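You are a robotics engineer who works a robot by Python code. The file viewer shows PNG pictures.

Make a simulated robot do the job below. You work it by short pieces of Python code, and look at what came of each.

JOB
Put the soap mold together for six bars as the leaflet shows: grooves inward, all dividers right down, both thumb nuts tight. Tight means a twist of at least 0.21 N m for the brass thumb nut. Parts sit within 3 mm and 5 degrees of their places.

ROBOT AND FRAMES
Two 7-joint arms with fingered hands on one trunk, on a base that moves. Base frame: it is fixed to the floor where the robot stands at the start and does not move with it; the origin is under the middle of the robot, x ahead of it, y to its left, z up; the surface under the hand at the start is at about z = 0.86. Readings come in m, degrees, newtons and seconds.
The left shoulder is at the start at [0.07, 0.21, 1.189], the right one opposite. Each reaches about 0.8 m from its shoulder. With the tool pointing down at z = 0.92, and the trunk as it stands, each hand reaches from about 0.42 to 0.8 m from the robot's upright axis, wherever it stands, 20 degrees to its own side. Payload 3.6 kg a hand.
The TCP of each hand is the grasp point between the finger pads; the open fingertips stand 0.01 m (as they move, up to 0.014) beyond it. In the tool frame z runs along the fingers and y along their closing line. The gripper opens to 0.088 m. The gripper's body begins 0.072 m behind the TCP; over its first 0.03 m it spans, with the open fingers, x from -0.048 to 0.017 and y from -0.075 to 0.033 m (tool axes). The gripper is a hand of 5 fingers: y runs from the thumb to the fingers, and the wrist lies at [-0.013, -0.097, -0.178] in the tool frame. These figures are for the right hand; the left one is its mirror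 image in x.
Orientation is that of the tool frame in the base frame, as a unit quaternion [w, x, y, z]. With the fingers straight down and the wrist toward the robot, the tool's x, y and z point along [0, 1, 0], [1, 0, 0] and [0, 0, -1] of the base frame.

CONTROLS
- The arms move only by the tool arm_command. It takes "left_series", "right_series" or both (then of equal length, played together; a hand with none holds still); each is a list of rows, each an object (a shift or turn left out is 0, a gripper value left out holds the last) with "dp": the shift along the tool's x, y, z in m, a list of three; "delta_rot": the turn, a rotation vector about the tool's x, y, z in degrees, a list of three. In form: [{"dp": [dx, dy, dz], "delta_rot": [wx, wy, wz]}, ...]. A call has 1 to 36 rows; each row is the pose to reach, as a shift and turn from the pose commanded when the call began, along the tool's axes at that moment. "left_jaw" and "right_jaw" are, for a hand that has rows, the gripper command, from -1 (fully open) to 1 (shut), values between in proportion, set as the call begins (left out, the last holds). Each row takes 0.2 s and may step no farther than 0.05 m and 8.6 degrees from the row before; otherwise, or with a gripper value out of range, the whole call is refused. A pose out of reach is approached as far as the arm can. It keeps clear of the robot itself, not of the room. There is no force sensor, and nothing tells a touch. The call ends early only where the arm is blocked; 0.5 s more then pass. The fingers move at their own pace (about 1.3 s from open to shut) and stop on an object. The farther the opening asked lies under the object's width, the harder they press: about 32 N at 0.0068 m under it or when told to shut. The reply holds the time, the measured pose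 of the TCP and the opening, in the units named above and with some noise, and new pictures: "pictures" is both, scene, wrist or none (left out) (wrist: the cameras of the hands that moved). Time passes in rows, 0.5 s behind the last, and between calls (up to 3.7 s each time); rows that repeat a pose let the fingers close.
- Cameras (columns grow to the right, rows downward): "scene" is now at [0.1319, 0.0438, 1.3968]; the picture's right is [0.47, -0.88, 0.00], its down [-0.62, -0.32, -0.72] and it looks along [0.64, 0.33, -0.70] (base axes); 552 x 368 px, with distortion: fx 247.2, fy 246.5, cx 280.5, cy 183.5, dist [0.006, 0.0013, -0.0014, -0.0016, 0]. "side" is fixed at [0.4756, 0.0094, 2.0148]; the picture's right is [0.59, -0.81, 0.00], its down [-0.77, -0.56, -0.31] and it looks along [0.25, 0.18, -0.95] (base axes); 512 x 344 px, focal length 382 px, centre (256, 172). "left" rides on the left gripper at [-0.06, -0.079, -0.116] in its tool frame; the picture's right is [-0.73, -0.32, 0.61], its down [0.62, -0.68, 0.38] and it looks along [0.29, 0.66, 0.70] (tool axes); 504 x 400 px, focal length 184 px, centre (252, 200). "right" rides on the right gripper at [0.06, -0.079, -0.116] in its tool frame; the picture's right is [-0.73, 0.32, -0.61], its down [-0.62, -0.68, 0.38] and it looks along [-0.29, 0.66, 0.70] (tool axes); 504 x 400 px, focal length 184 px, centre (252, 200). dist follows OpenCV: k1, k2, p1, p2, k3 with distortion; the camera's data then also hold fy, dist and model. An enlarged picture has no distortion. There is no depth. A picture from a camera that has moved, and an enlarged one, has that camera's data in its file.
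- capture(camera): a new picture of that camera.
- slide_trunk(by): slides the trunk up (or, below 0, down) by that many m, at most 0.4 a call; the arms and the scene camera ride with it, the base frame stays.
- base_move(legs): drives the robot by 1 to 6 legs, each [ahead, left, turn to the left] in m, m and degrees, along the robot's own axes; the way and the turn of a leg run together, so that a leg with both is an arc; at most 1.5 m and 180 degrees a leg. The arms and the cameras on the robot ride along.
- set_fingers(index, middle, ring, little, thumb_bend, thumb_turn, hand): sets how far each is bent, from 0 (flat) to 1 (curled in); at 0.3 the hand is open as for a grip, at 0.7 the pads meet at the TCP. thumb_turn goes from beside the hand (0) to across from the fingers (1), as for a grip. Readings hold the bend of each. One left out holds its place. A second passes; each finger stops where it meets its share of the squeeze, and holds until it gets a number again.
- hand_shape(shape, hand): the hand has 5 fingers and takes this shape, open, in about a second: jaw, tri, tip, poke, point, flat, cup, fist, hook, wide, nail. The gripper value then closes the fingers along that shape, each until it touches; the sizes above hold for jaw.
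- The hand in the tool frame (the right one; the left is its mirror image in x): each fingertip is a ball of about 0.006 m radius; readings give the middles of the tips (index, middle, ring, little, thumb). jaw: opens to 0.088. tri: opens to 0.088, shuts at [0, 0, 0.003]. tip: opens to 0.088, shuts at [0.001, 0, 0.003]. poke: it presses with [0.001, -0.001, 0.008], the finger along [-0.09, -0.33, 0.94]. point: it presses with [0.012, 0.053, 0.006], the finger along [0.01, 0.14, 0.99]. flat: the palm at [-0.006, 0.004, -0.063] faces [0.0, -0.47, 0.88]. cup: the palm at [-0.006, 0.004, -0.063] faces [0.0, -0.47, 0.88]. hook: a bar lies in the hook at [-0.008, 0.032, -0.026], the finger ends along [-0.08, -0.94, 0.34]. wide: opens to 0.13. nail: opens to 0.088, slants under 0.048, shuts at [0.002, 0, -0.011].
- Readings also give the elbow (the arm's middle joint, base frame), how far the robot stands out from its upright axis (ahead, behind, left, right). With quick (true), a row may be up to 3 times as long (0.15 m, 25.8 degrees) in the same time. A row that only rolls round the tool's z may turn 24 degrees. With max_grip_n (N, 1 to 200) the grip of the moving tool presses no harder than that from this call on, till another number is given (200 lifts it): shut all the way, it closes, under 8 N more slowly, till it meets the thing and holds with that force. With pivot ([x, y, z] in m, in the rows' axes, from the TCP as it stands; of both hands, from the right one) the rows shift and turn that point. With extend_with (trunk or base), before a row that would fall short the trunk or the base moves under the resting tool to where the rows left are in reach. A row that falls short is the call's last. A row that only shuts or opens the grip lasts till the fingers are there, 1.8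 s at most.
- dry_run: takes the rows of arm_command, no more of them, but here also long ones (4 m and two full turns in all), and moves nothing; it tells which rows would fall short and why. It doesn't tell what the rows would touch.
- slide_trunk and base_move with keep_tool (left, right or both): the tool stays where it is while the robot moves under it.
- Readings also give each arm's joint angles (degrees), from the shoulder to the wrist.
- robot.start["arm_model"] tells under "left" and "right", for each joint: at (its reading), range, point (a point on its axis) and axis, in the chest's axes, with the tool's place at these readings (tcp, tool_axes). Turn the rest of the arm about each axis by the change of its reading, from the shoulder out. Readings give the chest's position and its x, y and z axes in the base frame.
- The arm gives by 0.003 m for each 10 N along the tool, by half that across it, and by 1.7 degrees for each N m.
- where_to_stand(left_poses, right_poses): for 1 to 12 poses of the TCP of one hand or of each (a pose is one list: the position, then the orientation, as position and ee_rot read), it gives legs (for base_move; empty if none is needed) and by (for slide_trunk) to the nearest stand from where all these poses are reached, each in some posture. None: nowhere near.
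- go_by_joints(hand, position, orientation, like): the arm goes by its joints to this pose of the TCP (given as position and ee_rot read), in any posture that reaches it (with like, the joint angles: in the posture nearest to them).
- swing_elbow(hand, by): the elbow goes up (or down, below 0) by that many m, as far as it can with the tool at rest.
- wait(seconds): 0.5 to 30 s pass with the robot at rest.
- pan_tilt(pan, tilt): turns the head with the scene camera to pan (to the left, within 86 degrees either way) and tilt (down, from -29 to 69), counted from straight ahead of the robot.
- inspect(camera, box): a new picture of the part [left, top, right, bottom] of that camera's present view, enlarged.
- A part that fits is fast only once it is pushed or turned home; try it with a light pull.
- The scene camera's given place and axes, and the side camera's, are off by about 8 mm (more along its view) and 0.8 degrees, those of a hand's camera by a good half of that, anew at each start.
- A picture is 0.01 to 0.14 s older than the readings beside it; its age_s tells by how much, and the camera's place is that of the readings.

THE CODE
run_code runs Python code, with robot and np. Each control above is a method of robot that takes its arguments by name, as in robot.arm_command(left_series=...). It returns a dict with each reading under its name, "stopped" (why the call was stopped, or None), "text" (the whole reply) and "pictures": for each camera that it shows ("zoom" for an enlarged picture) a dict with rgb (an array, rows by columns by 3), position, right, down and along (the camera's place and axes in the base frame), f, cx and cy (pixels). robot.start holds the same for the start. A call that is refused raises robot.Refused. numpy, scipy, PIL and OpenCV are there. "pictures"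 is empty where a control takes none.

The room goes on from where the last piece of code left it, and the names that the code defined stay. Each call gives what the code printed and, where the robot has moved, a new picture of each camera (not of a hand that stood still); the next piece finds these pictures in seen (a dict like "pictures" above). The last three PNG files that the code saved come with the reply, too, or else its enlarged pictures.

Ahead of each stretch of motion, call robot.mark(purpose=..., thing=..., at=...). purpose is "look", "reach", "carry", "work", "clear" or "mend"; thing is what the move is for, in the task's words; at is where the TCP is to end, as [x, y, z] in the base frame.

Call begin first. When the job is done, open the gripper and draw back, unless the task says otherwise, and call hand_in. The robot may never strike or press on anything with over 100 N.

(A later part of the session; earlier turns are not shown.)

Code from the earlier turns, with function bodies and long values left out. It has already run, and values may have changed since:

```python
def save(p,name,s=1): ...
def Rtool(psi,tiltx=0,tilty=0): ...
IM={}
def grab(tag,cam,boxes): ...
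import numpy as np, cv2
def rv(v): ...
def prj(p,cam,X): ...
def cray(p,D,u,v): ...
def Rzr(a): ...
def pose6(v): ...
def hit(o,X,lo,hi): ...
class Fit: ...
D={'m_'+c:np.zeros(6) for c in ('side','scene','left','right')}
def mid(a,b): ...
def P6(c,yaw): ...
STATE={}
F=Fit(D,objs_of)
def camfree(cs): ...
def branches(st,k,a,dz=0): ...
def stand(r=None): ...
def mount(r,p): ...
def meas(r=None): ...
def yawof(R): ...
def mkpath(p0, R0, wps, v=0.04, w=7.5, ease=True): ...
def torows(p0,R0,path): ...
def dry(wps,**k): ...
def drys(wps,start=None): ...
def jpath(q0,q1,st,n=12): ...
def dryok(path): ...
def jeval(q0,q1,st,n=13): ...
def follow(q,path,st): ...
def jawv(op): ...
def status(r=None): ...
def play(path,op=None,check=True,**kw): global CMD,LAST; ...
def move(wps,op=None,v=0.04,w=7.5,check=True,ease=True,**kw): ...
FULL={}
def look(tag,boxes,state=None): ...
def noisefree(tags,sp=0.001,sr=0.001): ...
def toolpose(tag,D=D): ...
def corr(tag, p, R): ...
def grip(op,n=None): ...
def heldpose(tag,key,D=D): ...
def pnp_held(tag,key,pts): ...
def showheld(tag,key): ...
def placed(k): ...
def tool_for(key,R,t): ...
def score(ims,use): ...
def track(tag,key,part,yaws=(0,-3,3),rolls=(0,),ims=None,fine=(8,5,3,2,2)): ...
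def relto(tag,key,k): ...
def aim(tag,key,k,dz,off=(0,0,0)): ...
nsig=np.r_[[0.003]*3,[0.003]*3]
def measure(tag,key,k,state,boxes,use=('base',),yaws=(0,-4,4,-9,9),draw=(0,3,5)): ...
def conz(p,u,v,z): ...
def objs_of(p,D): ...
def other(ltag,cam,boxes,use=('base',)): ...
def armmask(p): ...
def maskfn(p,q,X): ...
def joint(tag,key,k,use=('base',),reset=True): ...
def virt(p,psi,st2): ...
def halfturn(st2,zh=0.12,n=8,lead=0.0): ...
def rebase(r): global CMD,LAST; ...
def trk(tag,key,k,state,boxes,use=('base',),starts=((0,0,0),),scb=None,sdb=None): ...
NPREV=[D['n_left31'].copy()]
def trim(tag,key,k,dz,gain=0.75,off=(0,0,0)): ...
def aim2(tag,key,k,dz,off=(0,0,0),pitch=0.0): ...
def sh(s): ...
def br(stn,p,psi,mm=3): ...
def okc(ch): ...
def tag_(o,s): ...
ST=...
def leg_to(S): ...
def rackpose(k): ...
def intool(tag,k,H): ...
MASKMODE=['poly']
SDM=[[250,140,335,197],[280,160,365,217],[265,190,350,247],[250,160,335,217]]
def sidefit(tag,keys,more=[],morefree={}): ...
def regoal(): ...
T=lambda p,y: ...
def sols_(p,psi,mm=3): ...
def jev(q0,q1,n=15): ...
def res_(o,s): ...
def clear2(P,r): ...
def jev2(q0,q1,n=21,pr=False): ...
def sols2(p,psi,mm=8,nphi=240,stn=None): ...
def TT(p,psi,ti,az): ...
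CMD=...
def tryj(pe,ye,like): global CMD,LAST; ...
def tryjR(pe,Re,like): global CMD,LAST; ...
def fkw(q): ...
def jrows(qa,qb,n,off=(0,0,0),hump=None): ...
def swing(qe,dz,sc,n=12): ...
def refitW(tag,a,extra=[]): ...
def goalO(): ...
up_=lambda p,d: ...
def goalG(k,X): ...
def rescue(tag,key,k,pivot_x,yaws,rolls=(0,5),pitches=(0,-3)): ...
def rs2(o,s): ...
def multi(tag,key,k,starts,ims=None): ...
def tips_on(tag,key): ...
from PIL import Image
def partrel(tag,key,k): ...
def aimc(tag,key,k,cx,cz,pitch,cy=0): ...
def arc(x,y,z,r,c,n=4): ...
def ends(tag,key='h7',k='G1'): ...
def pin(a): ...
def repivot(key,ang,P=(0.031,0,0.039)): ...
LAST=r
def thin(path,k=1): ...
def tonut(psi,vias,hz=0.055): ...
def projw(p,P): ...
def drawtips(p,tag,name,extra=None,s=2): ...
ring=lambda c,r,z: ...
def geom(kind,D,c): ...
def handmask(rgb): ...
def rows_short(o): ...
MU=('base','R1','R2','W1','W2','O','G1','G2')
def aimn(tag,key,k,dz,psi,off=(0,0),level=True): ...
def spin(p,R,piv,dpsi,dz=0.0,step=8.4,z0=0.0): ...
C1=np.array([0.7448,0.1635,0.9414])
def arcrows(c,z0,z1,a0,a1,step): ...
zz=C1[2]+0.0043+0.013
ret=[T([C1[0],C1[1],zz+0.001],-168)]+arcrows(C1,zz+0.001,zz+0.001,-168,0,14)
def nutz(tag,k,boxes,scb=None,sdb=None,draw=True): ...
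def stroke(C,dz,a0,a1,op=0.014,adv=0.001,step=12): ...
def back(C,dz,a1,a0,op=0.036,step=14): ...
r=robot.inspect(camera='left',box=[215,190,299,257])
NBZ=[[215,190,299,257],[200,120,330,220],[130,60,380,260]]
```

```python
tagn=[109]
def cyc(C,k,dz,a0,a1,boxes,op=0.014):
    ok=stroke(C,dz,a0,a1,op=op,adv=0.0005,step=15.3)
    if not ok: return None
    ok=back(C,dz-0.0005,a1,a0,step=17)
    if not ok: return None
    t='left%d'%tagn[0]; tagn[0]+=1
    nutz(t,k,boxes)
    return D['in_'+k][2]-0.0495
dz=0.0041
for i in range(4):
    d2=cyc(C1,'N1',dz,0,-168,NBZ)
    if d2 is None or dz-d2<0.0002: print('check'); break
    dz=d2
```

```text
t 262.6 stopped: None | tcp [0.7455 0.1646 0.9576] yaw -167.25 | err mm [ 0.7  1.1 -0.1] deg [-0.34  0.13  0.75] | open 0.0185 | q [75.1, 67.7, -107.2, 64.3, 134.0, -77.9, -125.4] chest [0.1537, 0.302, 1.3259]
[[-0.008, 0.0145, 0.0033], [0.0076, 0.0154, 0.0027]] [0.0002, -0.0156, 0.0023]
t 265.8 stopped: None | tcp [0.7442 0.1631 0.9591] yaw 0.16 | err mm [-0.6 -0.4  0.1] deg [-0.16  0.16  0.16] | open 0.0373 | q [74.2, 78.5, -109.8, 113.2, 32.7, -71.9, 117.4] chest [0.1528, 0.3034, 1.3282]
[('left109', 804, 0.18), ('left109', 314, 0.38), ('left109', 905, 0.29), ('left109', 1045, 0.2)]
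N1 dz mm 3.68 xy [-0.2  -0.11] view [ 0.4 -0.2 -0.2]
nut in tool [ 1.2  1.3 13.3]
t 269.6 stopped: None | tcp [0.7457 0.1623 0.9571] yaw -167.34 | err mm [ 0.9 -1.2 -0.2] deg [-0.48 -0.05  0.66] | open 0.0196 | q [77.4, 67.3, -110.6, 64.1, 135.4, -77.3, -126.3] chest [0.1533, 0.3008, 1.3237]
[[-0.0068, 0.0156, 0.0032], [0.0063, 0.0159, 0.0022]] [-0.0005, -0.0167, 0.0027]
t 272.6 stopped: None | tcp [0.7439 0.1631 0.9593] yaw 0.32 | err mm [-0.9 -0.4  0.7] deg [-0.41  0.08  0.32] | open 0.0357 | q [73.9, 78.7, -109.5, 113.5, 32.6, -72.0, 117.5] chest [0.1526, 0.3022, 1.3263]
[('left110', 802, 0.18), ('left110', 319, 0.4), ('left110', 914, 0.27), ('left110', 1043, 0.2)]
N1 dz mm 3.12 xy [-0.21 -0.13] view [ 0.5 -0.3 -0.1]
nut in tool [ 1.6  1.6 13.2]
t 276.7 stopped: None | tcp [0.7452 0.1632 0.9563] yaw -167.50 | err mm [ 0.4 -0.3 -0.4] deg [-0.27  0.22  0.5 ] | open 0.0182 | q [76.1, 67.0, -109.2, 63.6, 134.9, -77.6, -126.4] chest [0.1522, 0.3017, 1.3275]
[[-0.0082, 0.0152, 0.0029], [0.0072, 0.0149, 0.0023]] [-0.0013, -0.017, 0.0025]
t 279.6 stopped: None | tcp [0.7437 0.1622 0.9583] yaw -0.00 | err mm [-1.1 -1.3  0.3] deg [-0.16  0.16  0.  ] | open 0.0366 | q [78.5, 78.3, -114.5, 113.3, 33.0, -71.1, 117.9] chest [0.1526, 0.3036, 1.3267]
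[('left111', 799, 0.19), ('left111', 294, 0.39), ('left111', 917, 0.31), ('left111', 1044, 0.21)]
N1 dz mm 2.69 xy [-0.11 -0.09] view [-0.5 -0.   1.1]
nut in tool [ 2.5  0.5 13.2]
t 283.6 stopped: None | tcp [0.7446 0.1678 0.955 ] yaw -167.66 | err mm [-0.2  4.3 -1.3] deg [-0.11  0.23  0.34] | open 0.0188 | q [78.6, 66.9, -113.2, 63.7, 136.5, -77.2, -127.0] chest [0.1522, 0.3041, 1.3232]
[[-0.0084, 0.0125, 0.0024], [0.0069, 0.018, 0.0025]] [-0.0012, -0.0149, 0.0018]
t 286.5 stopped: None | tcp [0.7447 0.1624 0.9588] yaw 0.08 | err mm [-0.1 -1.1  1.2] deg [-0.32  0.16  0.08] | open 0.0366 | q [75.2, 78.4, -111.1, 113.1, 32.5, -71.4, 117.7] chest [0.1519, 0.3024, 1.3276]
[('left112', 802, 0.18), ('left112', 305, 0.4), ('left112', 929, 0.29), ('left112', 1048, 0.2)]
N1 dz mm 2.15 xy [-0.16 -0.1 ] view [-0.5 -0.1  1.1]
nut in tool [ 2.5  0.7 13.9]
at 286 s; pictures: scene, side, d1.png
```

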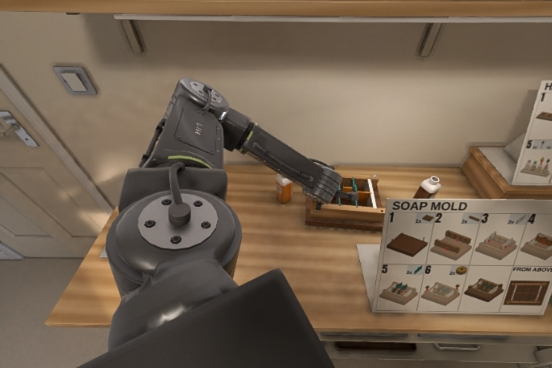

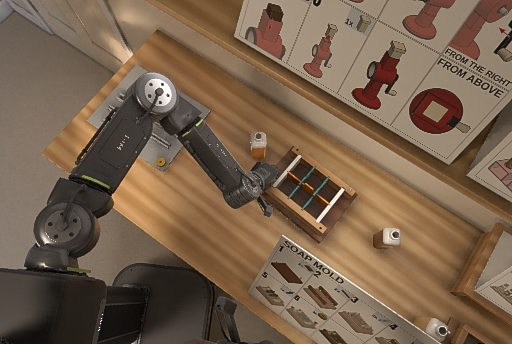

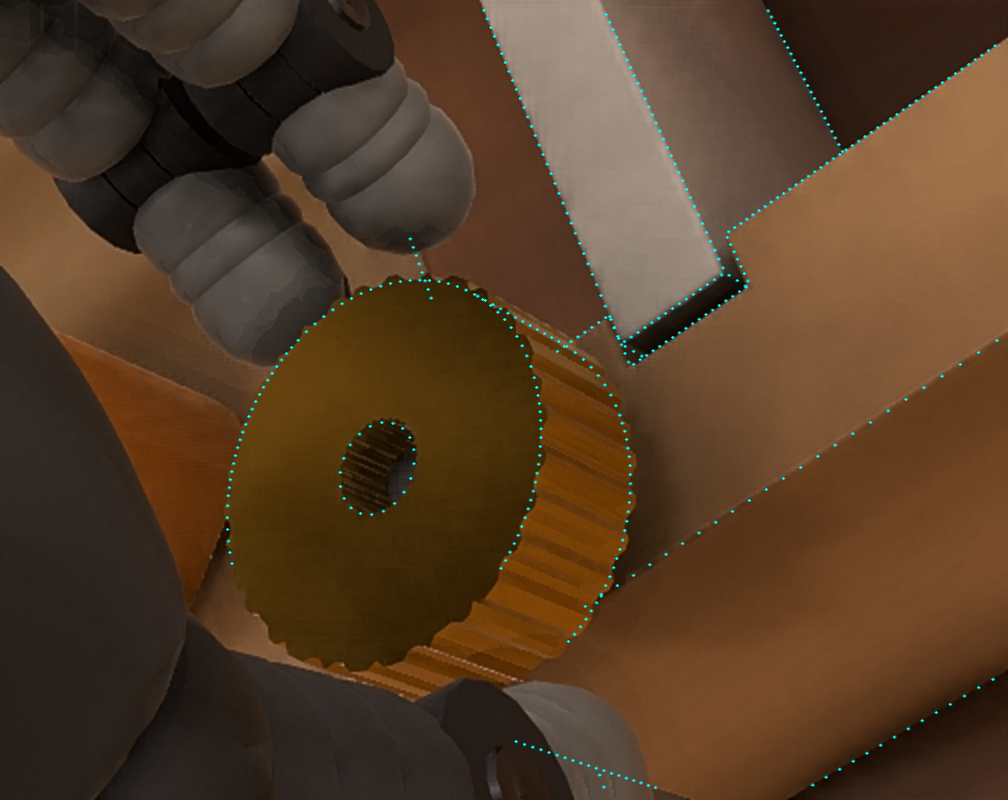

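```python
for i in range(3):
    d2=cyc(C1,'N1',dz,0,-168,NBZ)
    if d2 is None or dz-d2<0.00025: print('check'); dz=d2; break
    dz=d2
```

```text
t 290.3 stopped: None | tcp [0.7459 0.1636 0.9558] yaw -167.25 | err mm [1.1 0.1 0.1] deg [-0.43  0.2   0.75] | open 0.0193 | q [77.6, 66.9, -112.0, 63.5, 136.5, -76.9, -127.0] chest [0.1534, 0.3022, 1.3259]
[[-0.0078, 0.0143, 0.0031], [0.0071, 0.0152, 0.0021]] [-0.0006, -0.0164, 0.0026]
t 293.3 stopped: None | tcp [0.744  0.1636 0.9578] yaw 0.49 | err mm [-0.8  0.1  0.8] deg [-0.41 -0.08  0.49] | open 0.036 | q [83.9, 78.0, -120.1, 113.7, 33.5, -71.0, 119.1] chest [0.1516, 0.3023, 1.3221]
[('left113', 808, 0.18), ('left113', 304, 0.38), ('left113', 926, 0.29), ('left113', 1049, 0.19)]
N1 dz mm 1.77 xy [-0.15 -0.12] view [-0.1  0.4  0.9]
nut in tool [ 2.3  0.8 13.6]
t 297.3 stopped: None | tcp [0.744  0.1655 0.9555] yaw -167.34 | err mm [-0.8  2.   0.1] deg [-0.03  0.32  0.66] | open 0.0175 | q [77.5, 66.8, -111.9, 63.4, 136.3, -77.3, -126.8] chest [0.152, 0.3022, 1.3264]
[[-0.0083, 0.0137, 0.0028], [0.0082, 0.0155, 0.0027]] [-0.0017, -0.0157, 0.0024]
t 300.3 stopped: None | tcp [0.7429 0.1626 0.956 ] yaw 0.16 | err mm [-1.9 -0.9 -0.7] deg [-0.32  0.16  0.16] | open 0.0362 | q [83.1, 77.8, -120.0, 113.3, 33.2, -70.4, 119.2] chest [0.1519, 0.3008, 1.3263]
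[('left114', 795, 0.18), ('left114', 301, 0.38), ('left114', 878, 0.25), ('left114', 1034, 0.21)]
N1 dz mm 1.28 xy [-0.16 -0.12] view [ 0.7 -0.3 -0. ]
nut in tool [ 1.9  1.2 13.2]
t 304.5 stopped: None | tcp [0.7448 0.1635 0.9535] yaw -167.66 | err mm [ 0.   0.  -1.4] deg [-0.18  0.14  0.34] | open 0.0185 | q [78.7, 66.4, -114.0, 63.4, 137.1, -76.5, -127.4] chest [0.1538, 0.3019, 1.3281]
[[-0.0072, 0.0152, 0.003], [0.0077, 0.0148, 0.0029]] [-0.0014, -0.0165, 0.0028]
t 307.5 stopped: None | tcp [0.7425 0.1632 0.9555] yaw 0.16 | err mm [-2.3 -0.3 -0.7] deg [-0.41  0.08  0.16] | open 0.0372 | q [83.2, 77.8, -120.4, 113.6, 32.8, -70.6, 119.8] chest [0.1527, 0.3015, 1.3261]
[('left115', 790, 0.17), ('left115', 305, 0.35), ('left115', 867, 0.29), ('left115', 1025, 0.2)]
N1 dz mm 0.88 xy [-0.14 -0.11] view [-0.1 -0.3  1.9]
nut in tool [ 1.3  2.1 13.5]
at 307 s; pictures: scene, side, d1.png
```

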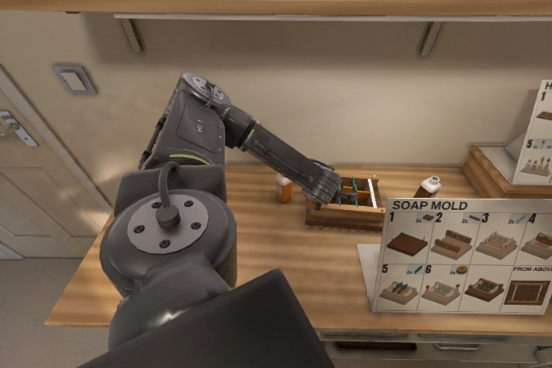

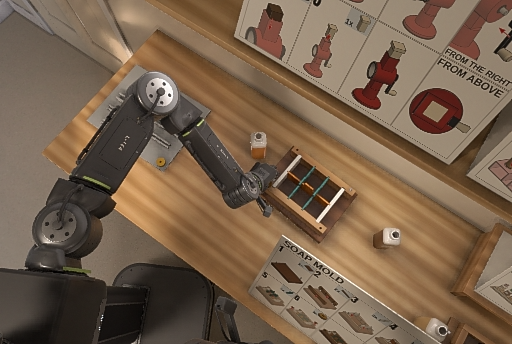

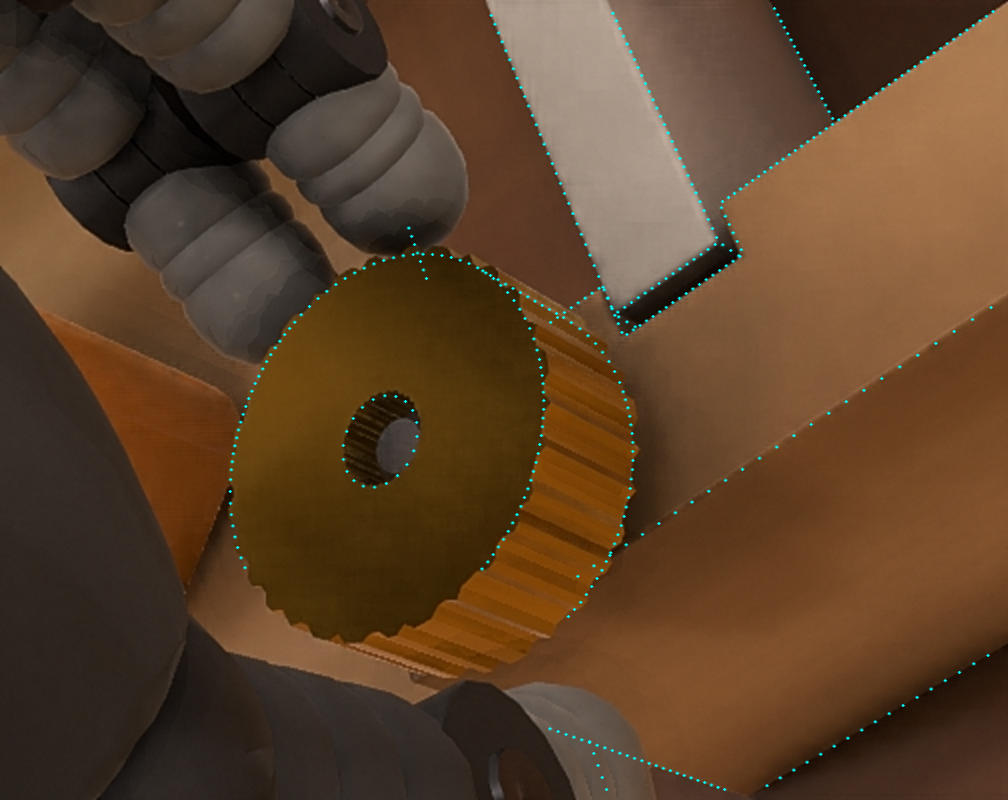

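```python
from scipy import ndimage as ndi
NZ={'left107':4.6,'left108':4.09,'left109':3.68,'left110':3.12,'left111':2.69,'left112':2.15,'left113':1.77,'left114':1.28,'left115':0.88}
RR=np.arange(0.0045,0.0128,0.0002); AA=np.radians(np.arange(0,360,1.0))
def polar(tag,k,dz,rr=RR,zt=0.016,im=0):
    p=IM[tag][im]; c=placed(k)[1].copy(); c[2]=0.8919+0.0495+dz/1000+zt
    P=np.stack([c[0]+np.outer(rr,np.cos(AA)),c[1]+np.outer(rr,np.sin(AA)),np.full((len(rr),len(AA)),c[2])],-1)
    uv,_=projw(p,P.reshape(-1,3))
    rgb=p['rgb'].astype(float)
    out=np.stack([ndi.map_coordinates(rgb[...,j],[uv[:,1],uv[:,0]],order=1) for j in range(3)],-1).reshape(len(rr),len(AA),3)
    return out
def feat(o):
    g=np.log(o[...,0]+o[...,1]+5)
    m=((o[...,2]<0.45*o[...,0])).astype(float)
    sm=lambda x,s: ndi.gaussian_filter(x*m,s,mode=('nearest','wrap'))/np.maximum(ndi.gaussian_filter(m,s,mode=('nearest','wrap')),1e-3)
    return (sm(g,(1,1.5))-sm(g,(7,12)))*ndi.binary_erosion(m>0,iterations=2,border_value=1)
def rotcorr(f0,f1):
    c=np.real(np.fft.ifft(np.fft.fft(f1,axis=1)*np.conj(np.fft.fft(f0,axis=1)),axis=1)).sum(0)/np.sqrt((f0**2).sum()*(f1**2).sum())
    i=int(np.argmax(c)); return (i+180)%360-180,round(float(c[i]),2),c
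FE={t:feat(polar(t,'N1',z_)) for t,z_ in NZ.items()}
ts=list(NZ)
for t0,t1 in zip(ts[:-1],ts[1:]):
    a_,c_,cc=rotcorr(FE[t0],FE[t1]); print(t0,t1,a_,c_,round(cc[-168],2))
for t0,t1 in zip(ts[:-2],ts[2:]):
    a_,c_,cc=rotcorr(FE[t0],FE[t1]); print(t0,t1,a_,c_,round(cc[24],2))
Image.fromarray(np.clip(128+np.vstack([FE[t] for t in ts])*2500,0,255).astype(np.uint8)).resize((1080,42*9*2)).save('d1.png')
```

```text
left107 left108 0 0.5 -0.13
left108 left109 4 0.51 -0.08
left109 left110 -1 0.51 -0.11
left110 left111 0 0.39 -0.09
left111 left112 0 0.78 -0.26
left112 left113 0 0.77 -0.25
left113 left114 -4 0.49 -0.18
left114 left115 -3 0.43 -0.01
left107 left109 0 0.63 0.2
left108 left110 3 0.55 0.21
left109 left111 5 0.5 0.15
left110 left112 0 0.4 0.14
left111 left113 -1 0.74 0.16
left112 left114 0 0.41 0.23
left113 left115 4 0.43 0.16
at 307 s; pictures: d1.png
```

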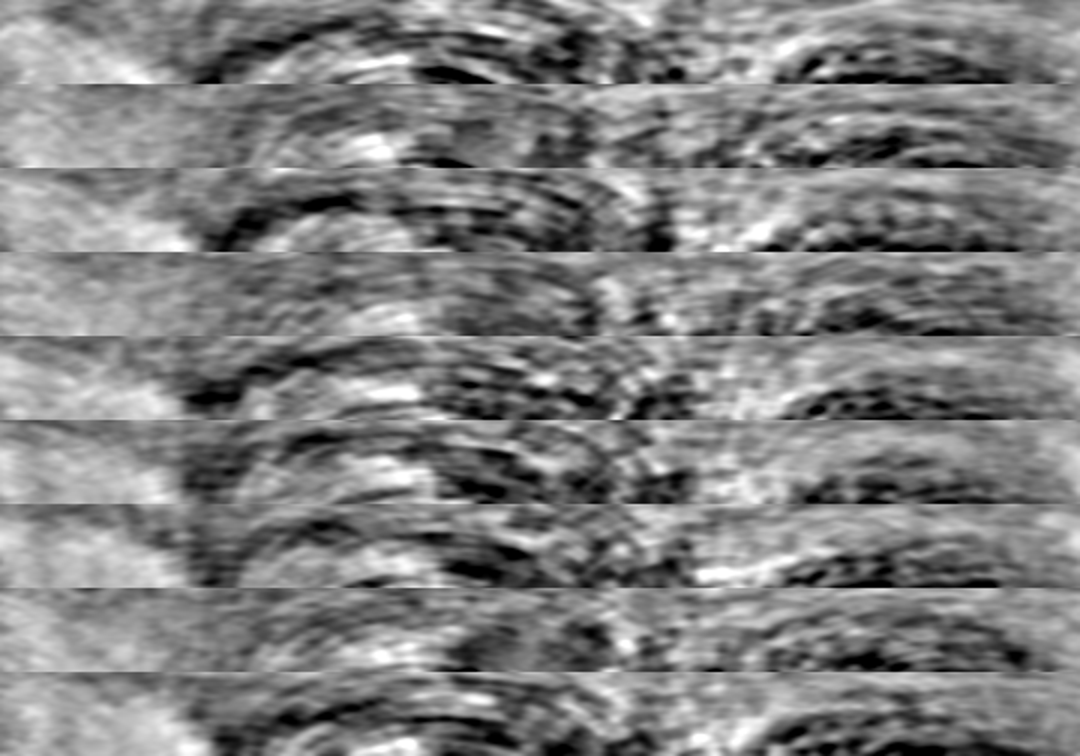

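```python
def teeth(tag,k,dz,N=None,im=0):
    o=polar(tag,k,dz,rr=np.arange(0.0136,0.0147,0.0002),im=im)
    g=np.log(o[...,0]+5).mean(0); b=np.log(o[...,2]+5).mean(0)
    o2=polar(tag,k,dz,rr=np.array([0.0140]),zt=0.011,im=im)[0]
    return g,b,np.log(o2.sum(-1)+5)
import matplotlib; matplotlib.use('Agg')
```

```text
Traceback (most recent call last):
  File "code233", line 7, in <module>
    import matplotlib; matplotlib.use('Agg')
    ^^^^^^^^^^^^^^^^^
ModuleNotFoundError: No module named 'matplotlib'
at 307 s; pictures: none, as the robot has not moved
```

```python
rows=[]
for t,z_ in NZ.items():
    o=polar(t,'N1',z_,rr=np.arange(0.0125,0.0155,0.0001)); rows.append(o)
    s=polar(t,'N1',z_,rr=np.arange(0.0137,0.0146,0.0002)).mean(0)
    g=np.log(s[:,2]+s[:,0]+5); g=g-ndi.gaussian_filter1d(g,6,mode='wrap'); g=np.clip(g,-0.25,0.25)
    f=np.abs(np.fft.rfft(g)); o_=np.argsort(-f[15:70])[:3]+15; print(t,o_,np.round(f[o_],1))
Image.fromarray(np.clip(np.vstack(rows)*1.8,0,255).astype(np.uint8)).resize((1440,30*9*3),Image.BICUBIC).save('d1.png')
```

```text
left107 [30 33 31] [15.3  8.2  7.6]
left108 [30 31 32] [14.7 13.   8. ]
left109 [30 31 50] [15.2 10.1  6.2]
left110 [30 31 32] [13.2 11.8  7.3]
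left111 [30 31 32] [13.9  8.3  7.6]
left112 [30 31 29] [10.3  9.6  8.9]
left113 [30 31 26] [14.2 10.9  6.9]
left114 [30 31 32] [16.  10.7 10.3]
left115 [30 29 15] [11.7  8.   6.7]
at 307 s; pictures: d1.png
```

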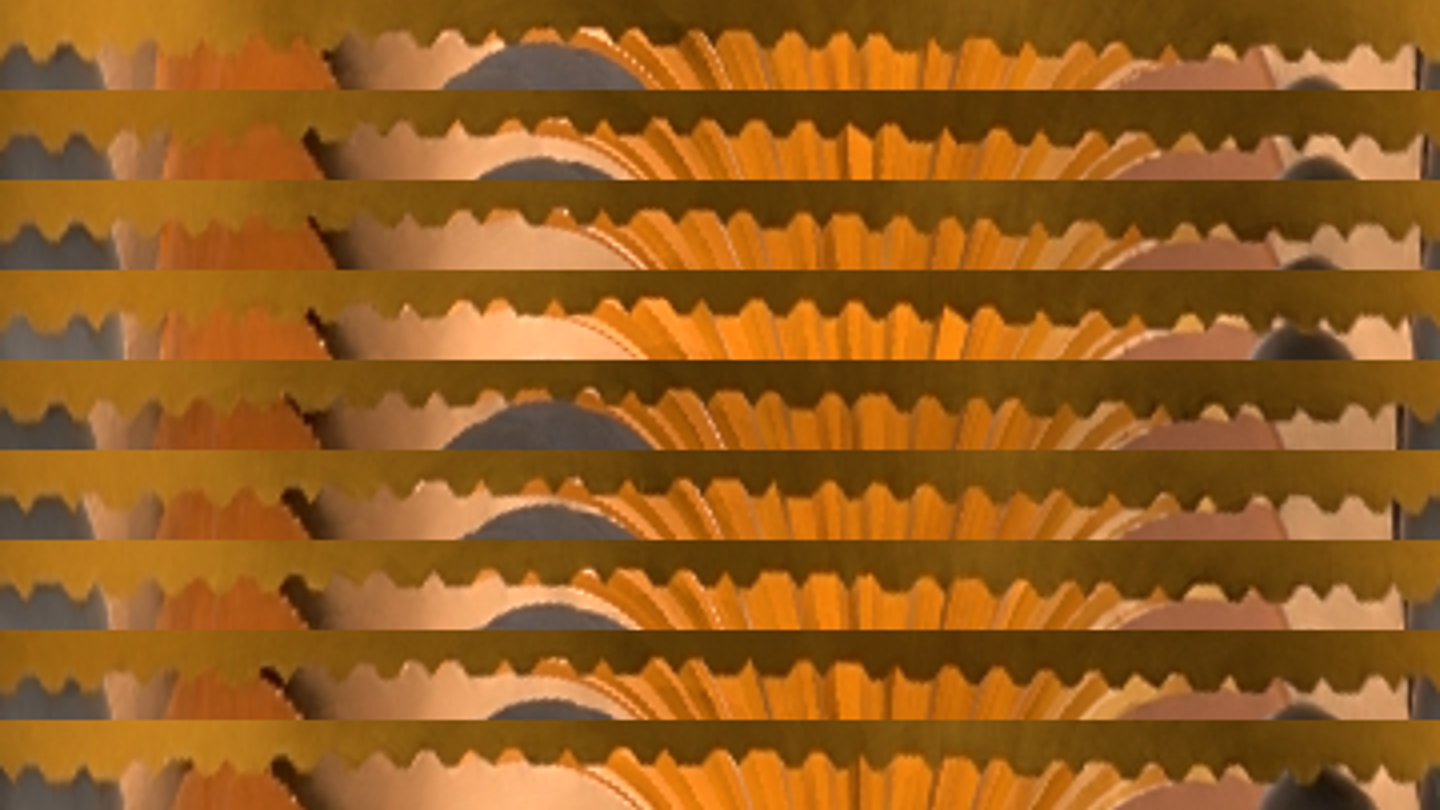

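```python
def rim(tag,k,dz,im=0):
    rr=np.arange(0.0122,0.0156,0.0001)
    o=polar(tag,k,dz,rr=rr,im=im)+6
    ref=ndi.gaussian_filter1d(o[:6].mean(0),2,axis=0,mode='wrap')
    d=np.abs(np.log(o/ref[None])).sum(-1)
    far=np.maximum(d[-7:].mean(0),0.3)
    w=np.clip(1-d/far[None],0,1); w=np.minimum.accumulate(np.clip((w-0.2)/0.6,0,1),axis=0)
    r=0.0122+w.sum(0)*0.0001
    valid=(ref[:,2]<0.5*ref[:,0])&(d[-7:].mean(0)>0.3)&(r>0.013)&(r<0.0152)
    valid=ndi.binary_erosion(valid,iterations=1,border_value=1).astype(float)
    sm=ndi.gaussian_filter1d(r*valid,9,mode='wrap')/np.maximum(ndi.gaussian_filter1d(valid,9,mode='wrap'),1e-3)
    return (r-sm)*valid*1000,valid
def rimcorr(a,b,top=4):
    (f0,v0),(f1,v1)=a,b
    X=lambda x,y: np.real(np.fft.ifft(np.fft.fft(y)*np.conj(np.fft.fft(x))))
    c=X(f0,f1)/np.sqrt(np.maximum(X(f0**2,v1)*X(v0,f1**2),1e-9)); c[X(v0,v1)<50]=0
    pk=[i for i in range(360) if c[i]>c[i-1] and c[i]>=c[(i+1)%360]]
    pk.sort(key=lambda i:-c[i]); out=[]
    for i in pk[:top]:
        s=0.5*(c[i-1]-c[(i+1)%360])/(c[i-1]-2*c[i]+c[(i+1)%360])
        out.append((round(float(-((-(i+s))%360)),1),round(float(c[i]),2)))
    return out
RM={t:rim(t,'N1',z_) for t,z_ in NZ.items()}
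for t0,t1 in zip(ts[:-1],ts[1:]): print(t0,t1,int(RM[t1][1].sum()),rimcorr(RM[t0],RM[t1],7))
```

```text
left107 left108 354 [(-356.8, 0.62), (-176.9, 0.58), (-32.5, 0.44), (-68.5, 0.43), (-56.7, 0.43), (-20.8, 0.43), (-333.0, 0.43)]
left108 left109 348 [(-156.5, 0.63), (-0.2, 0.53), (-336.1, 0.52), (-60.1, 0.49), (-12.1, 0.49), (-312.2, 0.49), (-96.3, 0.47)]
left109 left110 357 [(-359.5, 0.61), (-179.4, 0.56), (-287.7, 0.46), (-47.6, 0.46), (-335.6, 0.45), (-23.8, 0.45), (-299.6, 0.43)]
left110 left111 340 [(-353.8, 0.58), (-173.5, 0.54), (-329.5, 0.47), (-17.6, 0.45), (-77.6, 0.44), (-65.8, 0.41), (-101.8, 0.41)]
left111 left112 338 [(-168.5, 0.56), (-348.9, 0.48), (-12.6, 0.45), (-0.4, 0.44), (-25.0, 0.42), (-205.4, 0.41), (-323.9, 0.37)]
left112 left113 334 [(-167.8, 0.62), (-348.2, 0.47), (-323.9, 0.43), (-47.8, 0.43), (-59.6, 0.41), (-12.3, 0.38), (-71.9, 0.37)]
left113 left114 357 [(-342.3, 0.62), (-162.4, 0.62), (-6.1, 0.51), (-318.3, 0.49), (-306.2, 0.49), (-270.4, 0.47), (-198.0, 0.47)]
left114 left115 356 [(-344.9, 0.66), (-164.8, 0.58), (-20.9, 0.54), (-8.7, 0.54), (-44.9, 0.53), (-68.7, 0.53), (-128.9, 0.53)]
at 307 s; pictures: none, as the robot has not moved
```

```python
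NBG=[[215,190,299,257],[200,140,380,300]]
LASTRIM=[RM['left115']]
def readnut(k,dz,boxes=NBG):
    t='left%d'%tagn[0]; tagn[0]+=1
    look(t,boxes,ST); key='in_'+k; x0=D[key].copy(); x0[2]=0.0495+dz; D[key][:]=x0
    ims=[FULL[t]]+IM[t]
    F.run(ims,{'n_'+t:(np.zeros(6),nsig)},rads=(10,6,4,3),use=list(MU),verbose=False)
    F.run(ims,{'n_'+t:(np.zeros(6),nsig),key:(x0,np.array([0.0003,0.0003,0.002,1e-4,1e-4,1e-4]))},rads=(12,8,5,3,2),use=list(MU)+[k],verbose=False)
    z_=(D[key][2]-0.0495)*1000; RM[t]=rim(t,k,z_); NZ[t]=z_
    print(t,'dz %.2f'%z_,'turn',rimcorr(LASTRIM[0],RM[t],6),'n',int(RM[t][1].sum())); LASTRIM[0]=RM[t]
    D[key][:2]=x0[:2]
    return t
def seg(C,dz,a0,a1,op=None,hold=0,step=14):
    z=C[2]+dz+0.0128
    pa=[T([C[0],C[1],z],a0)]*hold+arcrows(C,z,z,a0,a1,step)
    ok=play(pa,op=op); print(LAST['left_fingertips'][:2],LAST['left_fingertips'][4],LAST['left_bend']); return ok
seg(C1,0.0008,0,-54,op=0.012,hold=2)
t=readnut('N1',0.0007); save(IM[t][0],'d1.png',2)
```

```text
t 309.4 stopped: None | tcp [0.7423 0.1618 0.9541] yaw -53.64 | err mm [-2.5 -1.7 -0.9] deg [-0.14  0.07  0.36] | open 0.0197 | q [81.9, 89.8, -119.9, 109.6, 33.6, -27.7, 63.8] chest [0.1524, 0.3012, 1.3261]
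[[-0.0024, 0.0155, 0.0034], [0.0057, 0.0157, 0.0019]] [-0.0034, -0.0144, 0.0025] [0.61, 0.61, 1.0, 1.0, 0.6, 0.99]
left116 dz 0.87 turn [(-23.5, 0.71), (-324.1, 0.5), (-311.8, 0.48), (-347.4, 0.46), (-335.6, 0.44), (-71.2, 0.43)] n 213
at 309 s; pictures: scene, left, side, d1.png
```

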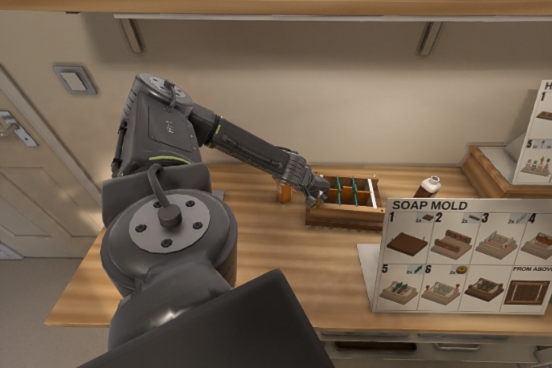

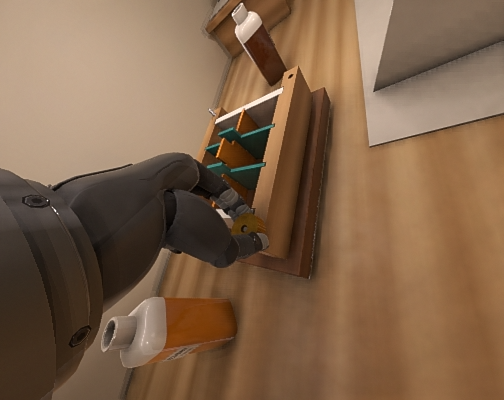

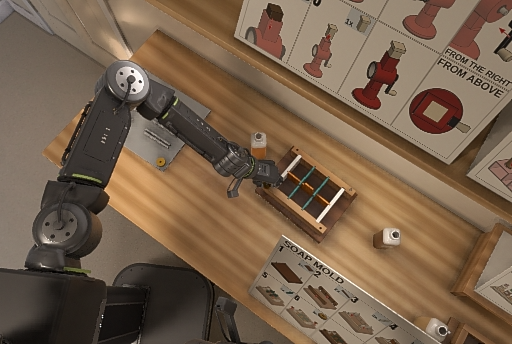

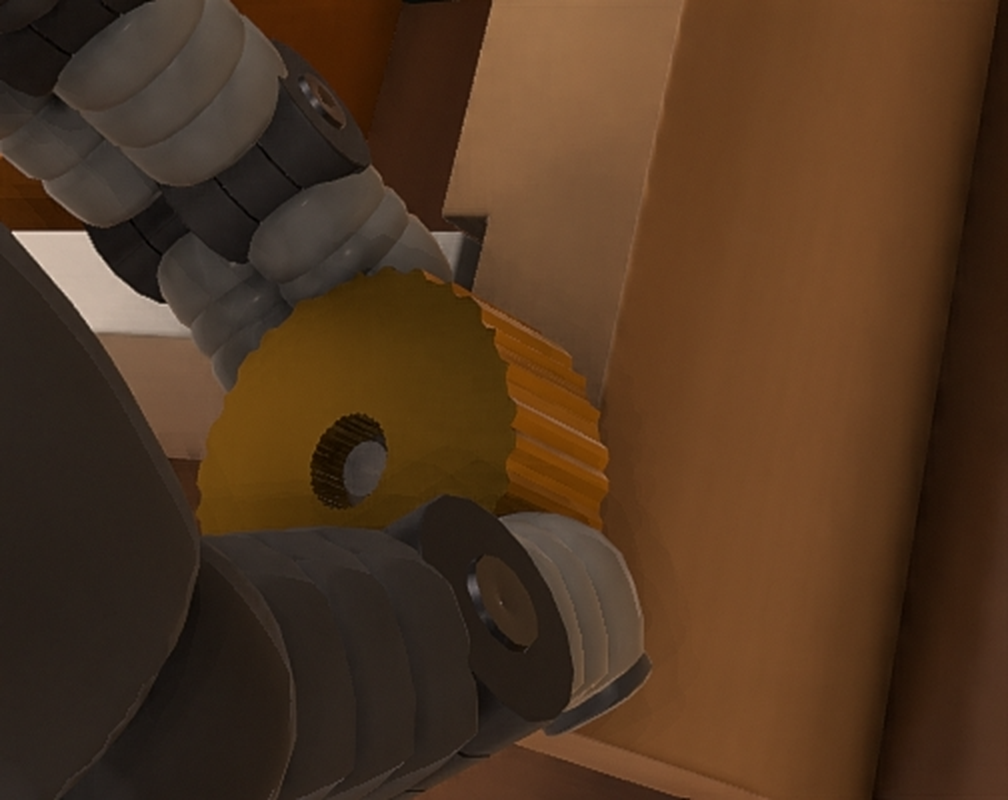

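```python
def toolyaw(t):
    Rt,tt=toolpose(t); return yawof(Rt)
print('yaw cam',toolyaw('left116'),'cmd',yawof(CMD[1]))
seg(C1,0.0008,-54,-69,op=0.0,hold=2,step=8)
t=readnut('N1',0.0008); save(IM[t][0],'d1.png',2); print('yaw cam',toolyaw(t),'cmd',yawof(CMD[1]))
```

```text
yaw cam -53.603457879989236 cmd -53.99999999999999
t 311.0 stopped: None | tcp [0.7414 0.1664 0.9534] yaw -68.80 | err mm [-3.4  2.9 -1.6] deg [-0.13  0.09  0.2 ] | open 0.0151 | q [81.1, 90.4, -118.8, 104.9, 60.3, -17.9, 25.3] chest [0.1498, 0.303, 1.3258]
[[-0.0052, 0.0009, -0.0027], [0.0059, 0.0184, 0.0031]] [0.0053, -0.011, 0.001] [0.74, 0.58, 1.0, 1.0, 0.61, 1.0]
left117 dz -0.02 turn [] n 10
yaw cam -68.96744297025334 cmd -69.0
at 311 s; pictures: scene, left, side, d1.png
```

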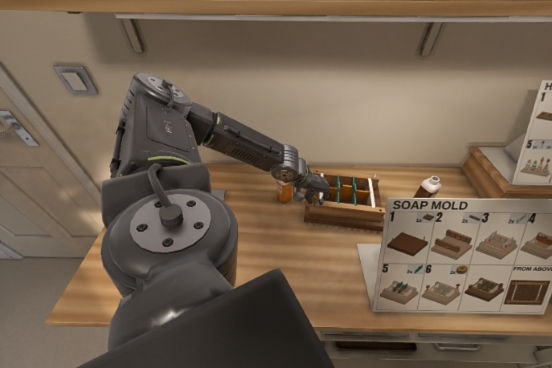

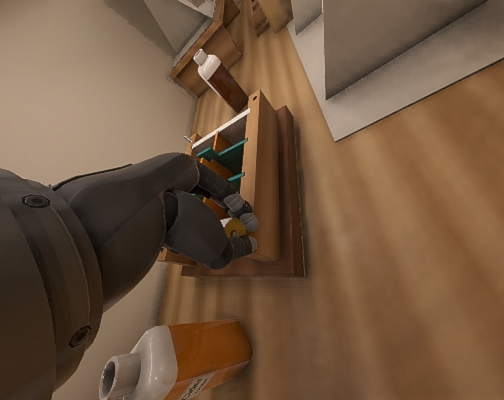

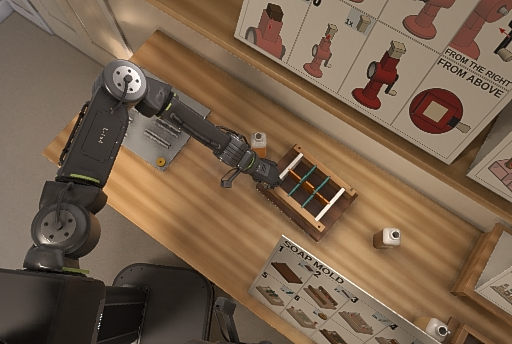

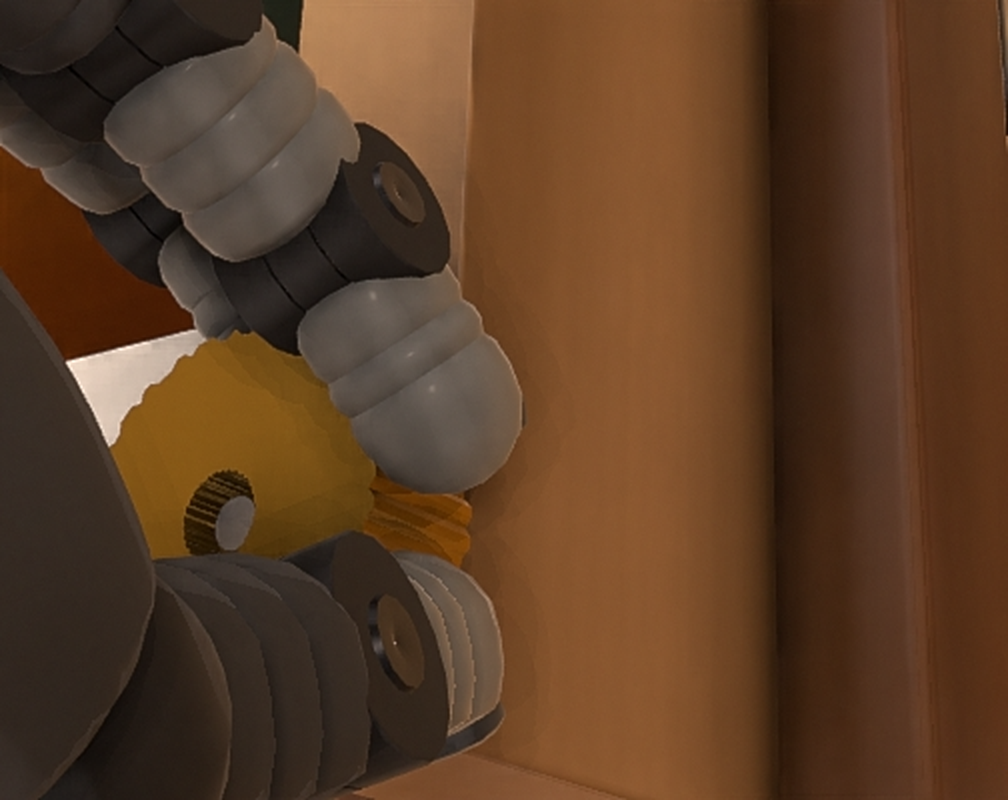

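```python
robot.mark(purpose='mend',thing='first brass thumb nut',at=[float(x) for x in CMD[0]])
grip(0.042)
print(LAST['left_fingertips'])
base0=D['base'].copy()
def basefit(tag,use=None):
    use=use or [u for u in MU]
    IM[tag]=[]; STATE[tag]=dict(ST); D['n_'+tag]=np.zeros(6)
    grab(tag,'side',SDM)
    F.run(IM[tag],{'n_'+tag:(np.zeros(6),np.array([0.0001]*3+[0.00005]*3)),'base':(None,np.array([0.01,0.01,1e-5,0.1,1e-5,1e-5]))},rads=(40,30,20,14,10,6,4,3,2),use=use)
    print('base',np.round(D['base'][:2],4),np.round(np.degrees(D['base'][3]),2),'moved mm',np.round((D['base'][:2]-base0[:2])*1000,1),'deg',np.round(np.degrees(D['base'][3]-base0[3]),2))
    F.draw(IM[tag][0],'d1.png',2,use); F.draw(IM[tag][-1],'d2.png',2,use)
print(SDM)
basefit('side118')
```

```text
t 312.4 stopped: None | tcp [0.7442 0.164  0.9544] yaw -68.80 | err mm [-0.6  0.5 -0.6] deg [-0.15  0.2   0.2 ] | open 0.0431 | q [81.3, 90.4, -118.6, 105.0, 60.6, -18.2, 25.1] chest [0.1534, 0.3034, 1.3267]
[[-0.0078, 0.027, 0.0025], [0.0066, 0.0267, 0.0033], [0.0209, -0.0049, -0.0471], [0.0297, -0.0065, -0.0521], [0.0001, -0.0279, 0.0023]]
[[250, 140, 335, 197], [280, 160, 365, 217], [265, 190, 350, 247], [250, 160, 335, 217]]
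[('side118', 860, 0.41), ('side118', 1128, 0.53), ('side118', 736, 0.46), ('side118', 1032, 0.55)]
base [0.8186 0.0648] 82.73 moved mm [6.8 3. ] deg -3.68
at 312 s; pictures: scene, left, side, d1.png, d2.png
```

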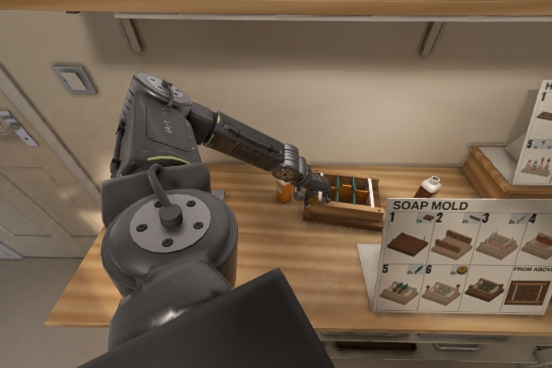

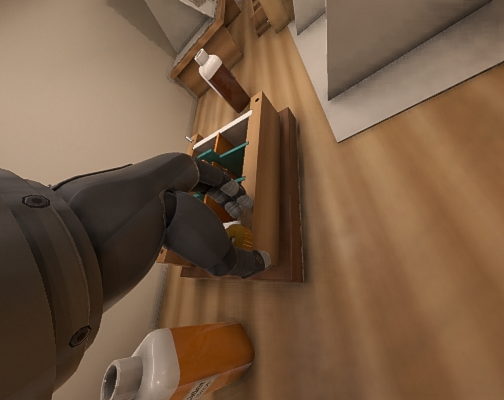

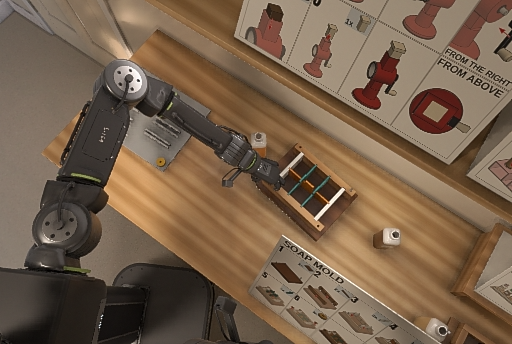

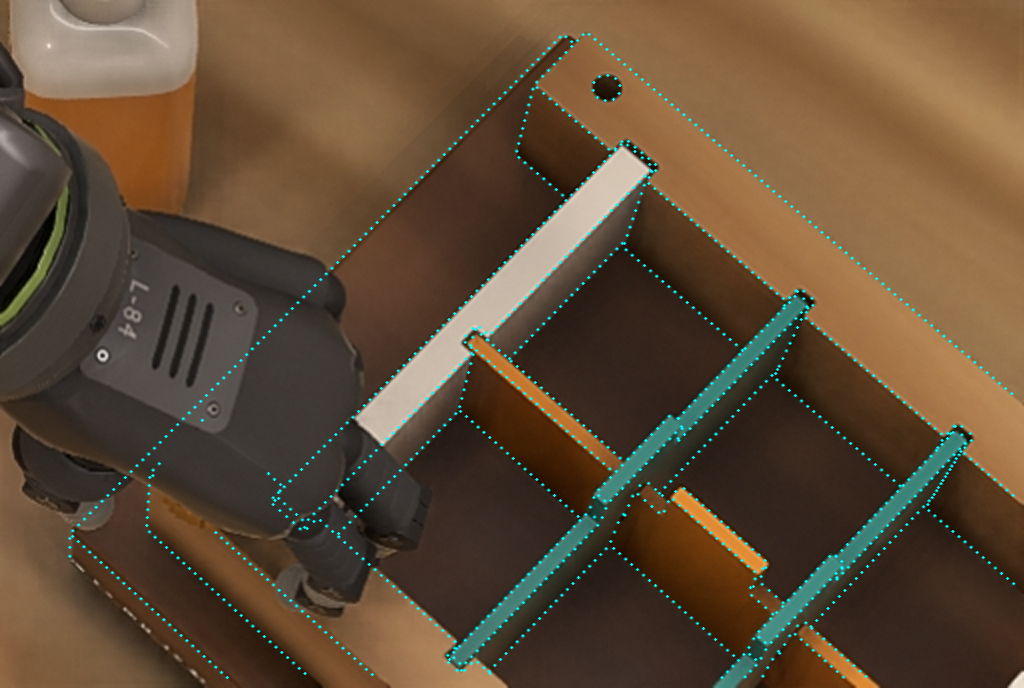

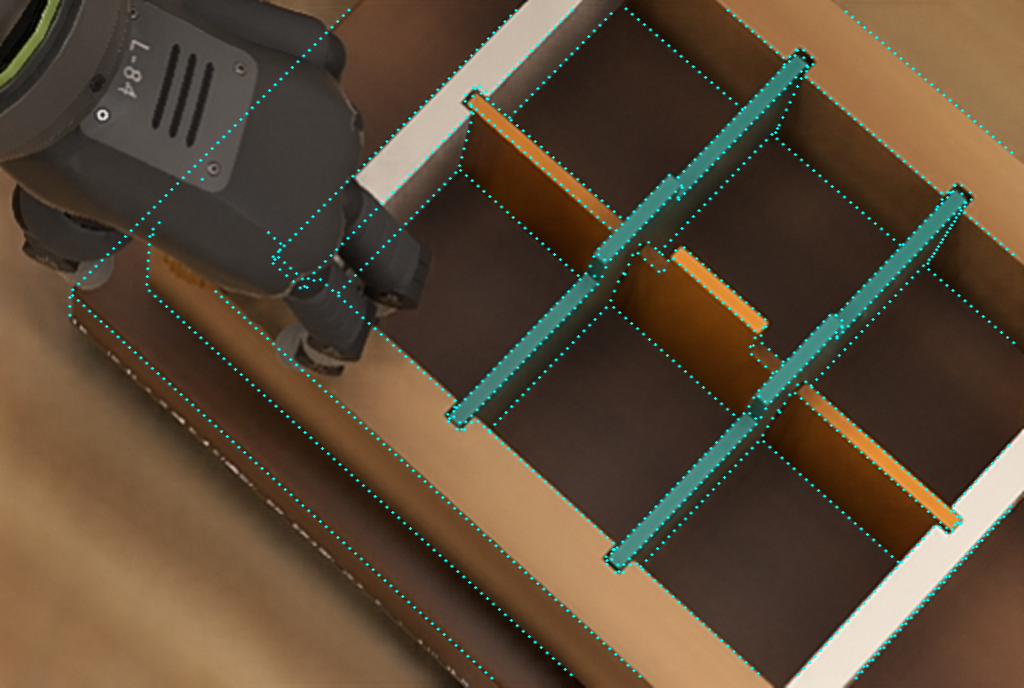

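```python
S1=placed('N1')[1]; S2=placed('N2')[1]; print(S1,S2)
def RT(psi,al): return Rtool(psi)@rv(np.array([0,np.radians(al),0]))
PIN=np.array([-0.001,-0.001,0.003])
def TP(c,psi,al,back=0.0):
    R=RT(psi,al); return (np.array(c,float)-R@PIN-R[:,2]*back,R)
K1=S1+np.array([-0.0012,-0.0005,0.0112])
p0,R0=CMD[0].copy(),CMD[1].copy()
for al in (45,52,60):
  for ps in (-55,-70,-85):
    pa=mkpath(p0,R0,[(p0+[0,0,0.02],R0),TP(K1+[0,0,0.018],ps,al,0.012)],v=0.03,w=8)
    fol=[TP(K1,ps-x,al) for x in (0,8,16,24,32,40,48)]
    o=okc(pa+fol); print(al,ps,len(pa),o[1][:150])
```

```text
[0.7594 0.1712 0.9414] [ 0.8777 -0.0415  0.9414]
45 -55 8 every row is in reach
45 -70 8 every row is in reach
45 -85 8 every row is in reach
52 -55 9 every row is in reach
52 -70 9 every row is in reach
52 -85 9 every row is in reach
60 -55 10 every row is in reach
60 -70 10 every row is in reach
60 -85 10 every row is in reach
at 312 s; pictures: scene, side
```

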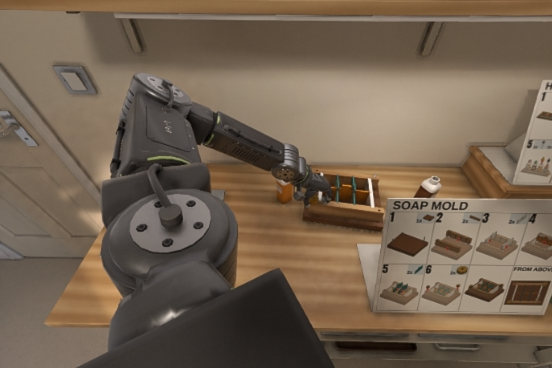

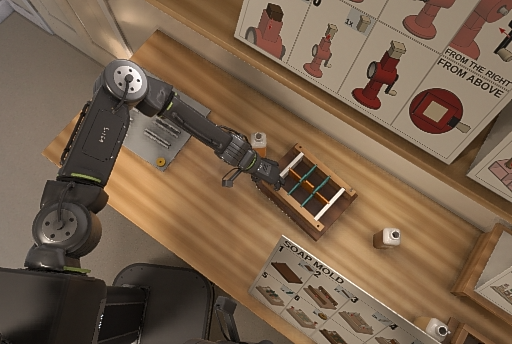

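```python
AL=55; PSK=-70
pa=mkpath(p0,R0,[(p0+[0,0,0.02],R0),TP(K1+[0,0,0.014],PSK,AL,0.014)],v=0.03,w=8)
robot.mark(purpose='reach',thing='first brass thumb nut',at=[float(x) for x in TP(K1,PSK,AL)[0]])
play(pa)
r=robot.hand_shape(shape='tip',hand='left'); LAST=r; status(r)
print(r['left_fingertips'],r['left_bend'],r['left_elbow'])
```

```text
t 314.7 stopped: None | tcp [0.7456 0.1648 0.9761] yaw -69.64 | err mm [-0.4 -0.4 -1.1] deg [-0.13  0.29  0.36] | open 0.0427 | q [71.8, 76.0, -121.4, 120.7, -9.2, -77.9, 59.3] chest [0.152, 0.3026, 1.326]
t 315.6 stopped: None | tcp [0.7456 0.1647 0.9762] yaw -69.64 | err mm [-0.4 -0.5 -1. ] deg [-0.13  0.29  0.36] | open 0.088 | q [71.8, 75.9, -121.4, 120.7, -9.2, -77.9, 59.3] chest [0.152, 0.3029, 1.326]
[[-0.001, 0.0503, 0.0017], [0.0082, -0.0031, -0.0361], [0.0209, -0.0049, -0.0471], [0.0297, -0.0065, -0.0521], [0.0006, -0.0502, 0.0012]] [0.3, 0.91, 0.95, 0.97, 0.33, 0.98] [0.6651, 0.4145, 1.28]
at 316 s; pictures: scene, left, side
```

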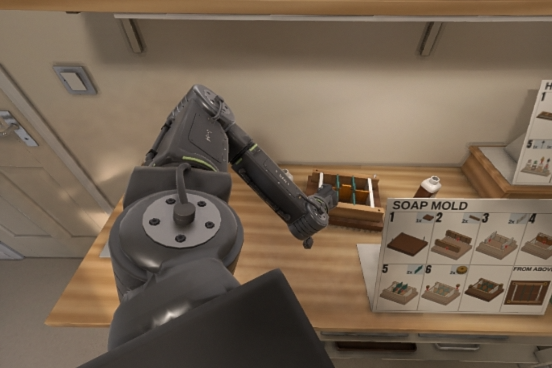

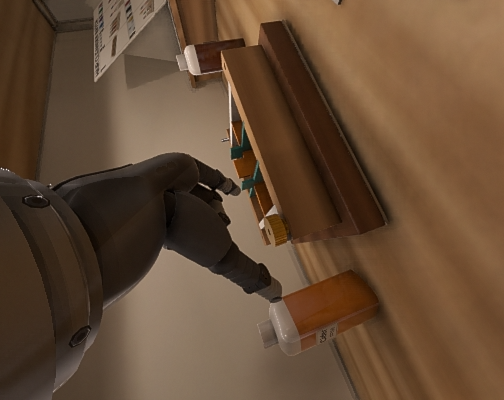

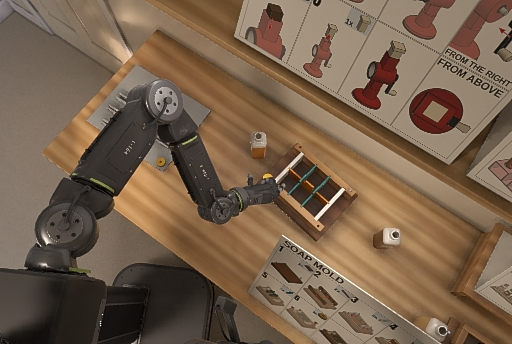

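```python
MASKMODE[0]='auto'
sidefit('side119',['R1','R2','W1','W2','O'])
NBT=[[235,195,319,262],[220,100,400,260],[210,10,340,120]]
t=readnut('N1',0.0008,NBT)
print(np.round(D['n_'+t]*1000,1))
Rt,tt=toolpose(t); print('knurl centre in tool',np.round(Rt.T@(placed('N1')[1]+[0,0,0.0105]-tt)*1000,1))
F.draw(IM[t][0],'d1.png',2,list(MU)+['N1']); F.draw(IM[t][1],'d2.png',2,list(MU)+['N1'])
z=robot.inspect(camera='side',box=[245,162,291,193]); save(z['pictures']['zoom'],'d3.png',2)
```

```text
[('side119', 938, 0.17), ('side119', 1128, 0.14), ('side119', 716, 0.24), ('side119', 1105, 0.16)]
R1 [ -1.19 -69.81   0.41] [-0.09 -0.02 -0.12] sd [0.14 0.15 0.2 ]
R2 [-0.54 70.31  0.16] [179.68  -0.07   0.14] sd [0.18 0.13 0.2 ]
W1 [79.04  0.86  0.53] [89.89 -0.03  0.05] sd [0.13 0.36 0.3 ]
W2 [-80.2    1.14   0.23] [-90.41   0.63  -0.24] sd [0.11 0.35 0.3 ]
O [-1.26  0.91  0.41] [-0.03 -0.03 -0.09] sd [0.25 0.16 0.3 ]
left118 dz 0.72 turn [] n 65
[ 3.2 -0.1  0.1 -3.8 -1.3  2.9]
knurl centre in tool [-10.   -0.3  24.5]
at 316 s; pictures: d1.png, d2.png, d3.png
```

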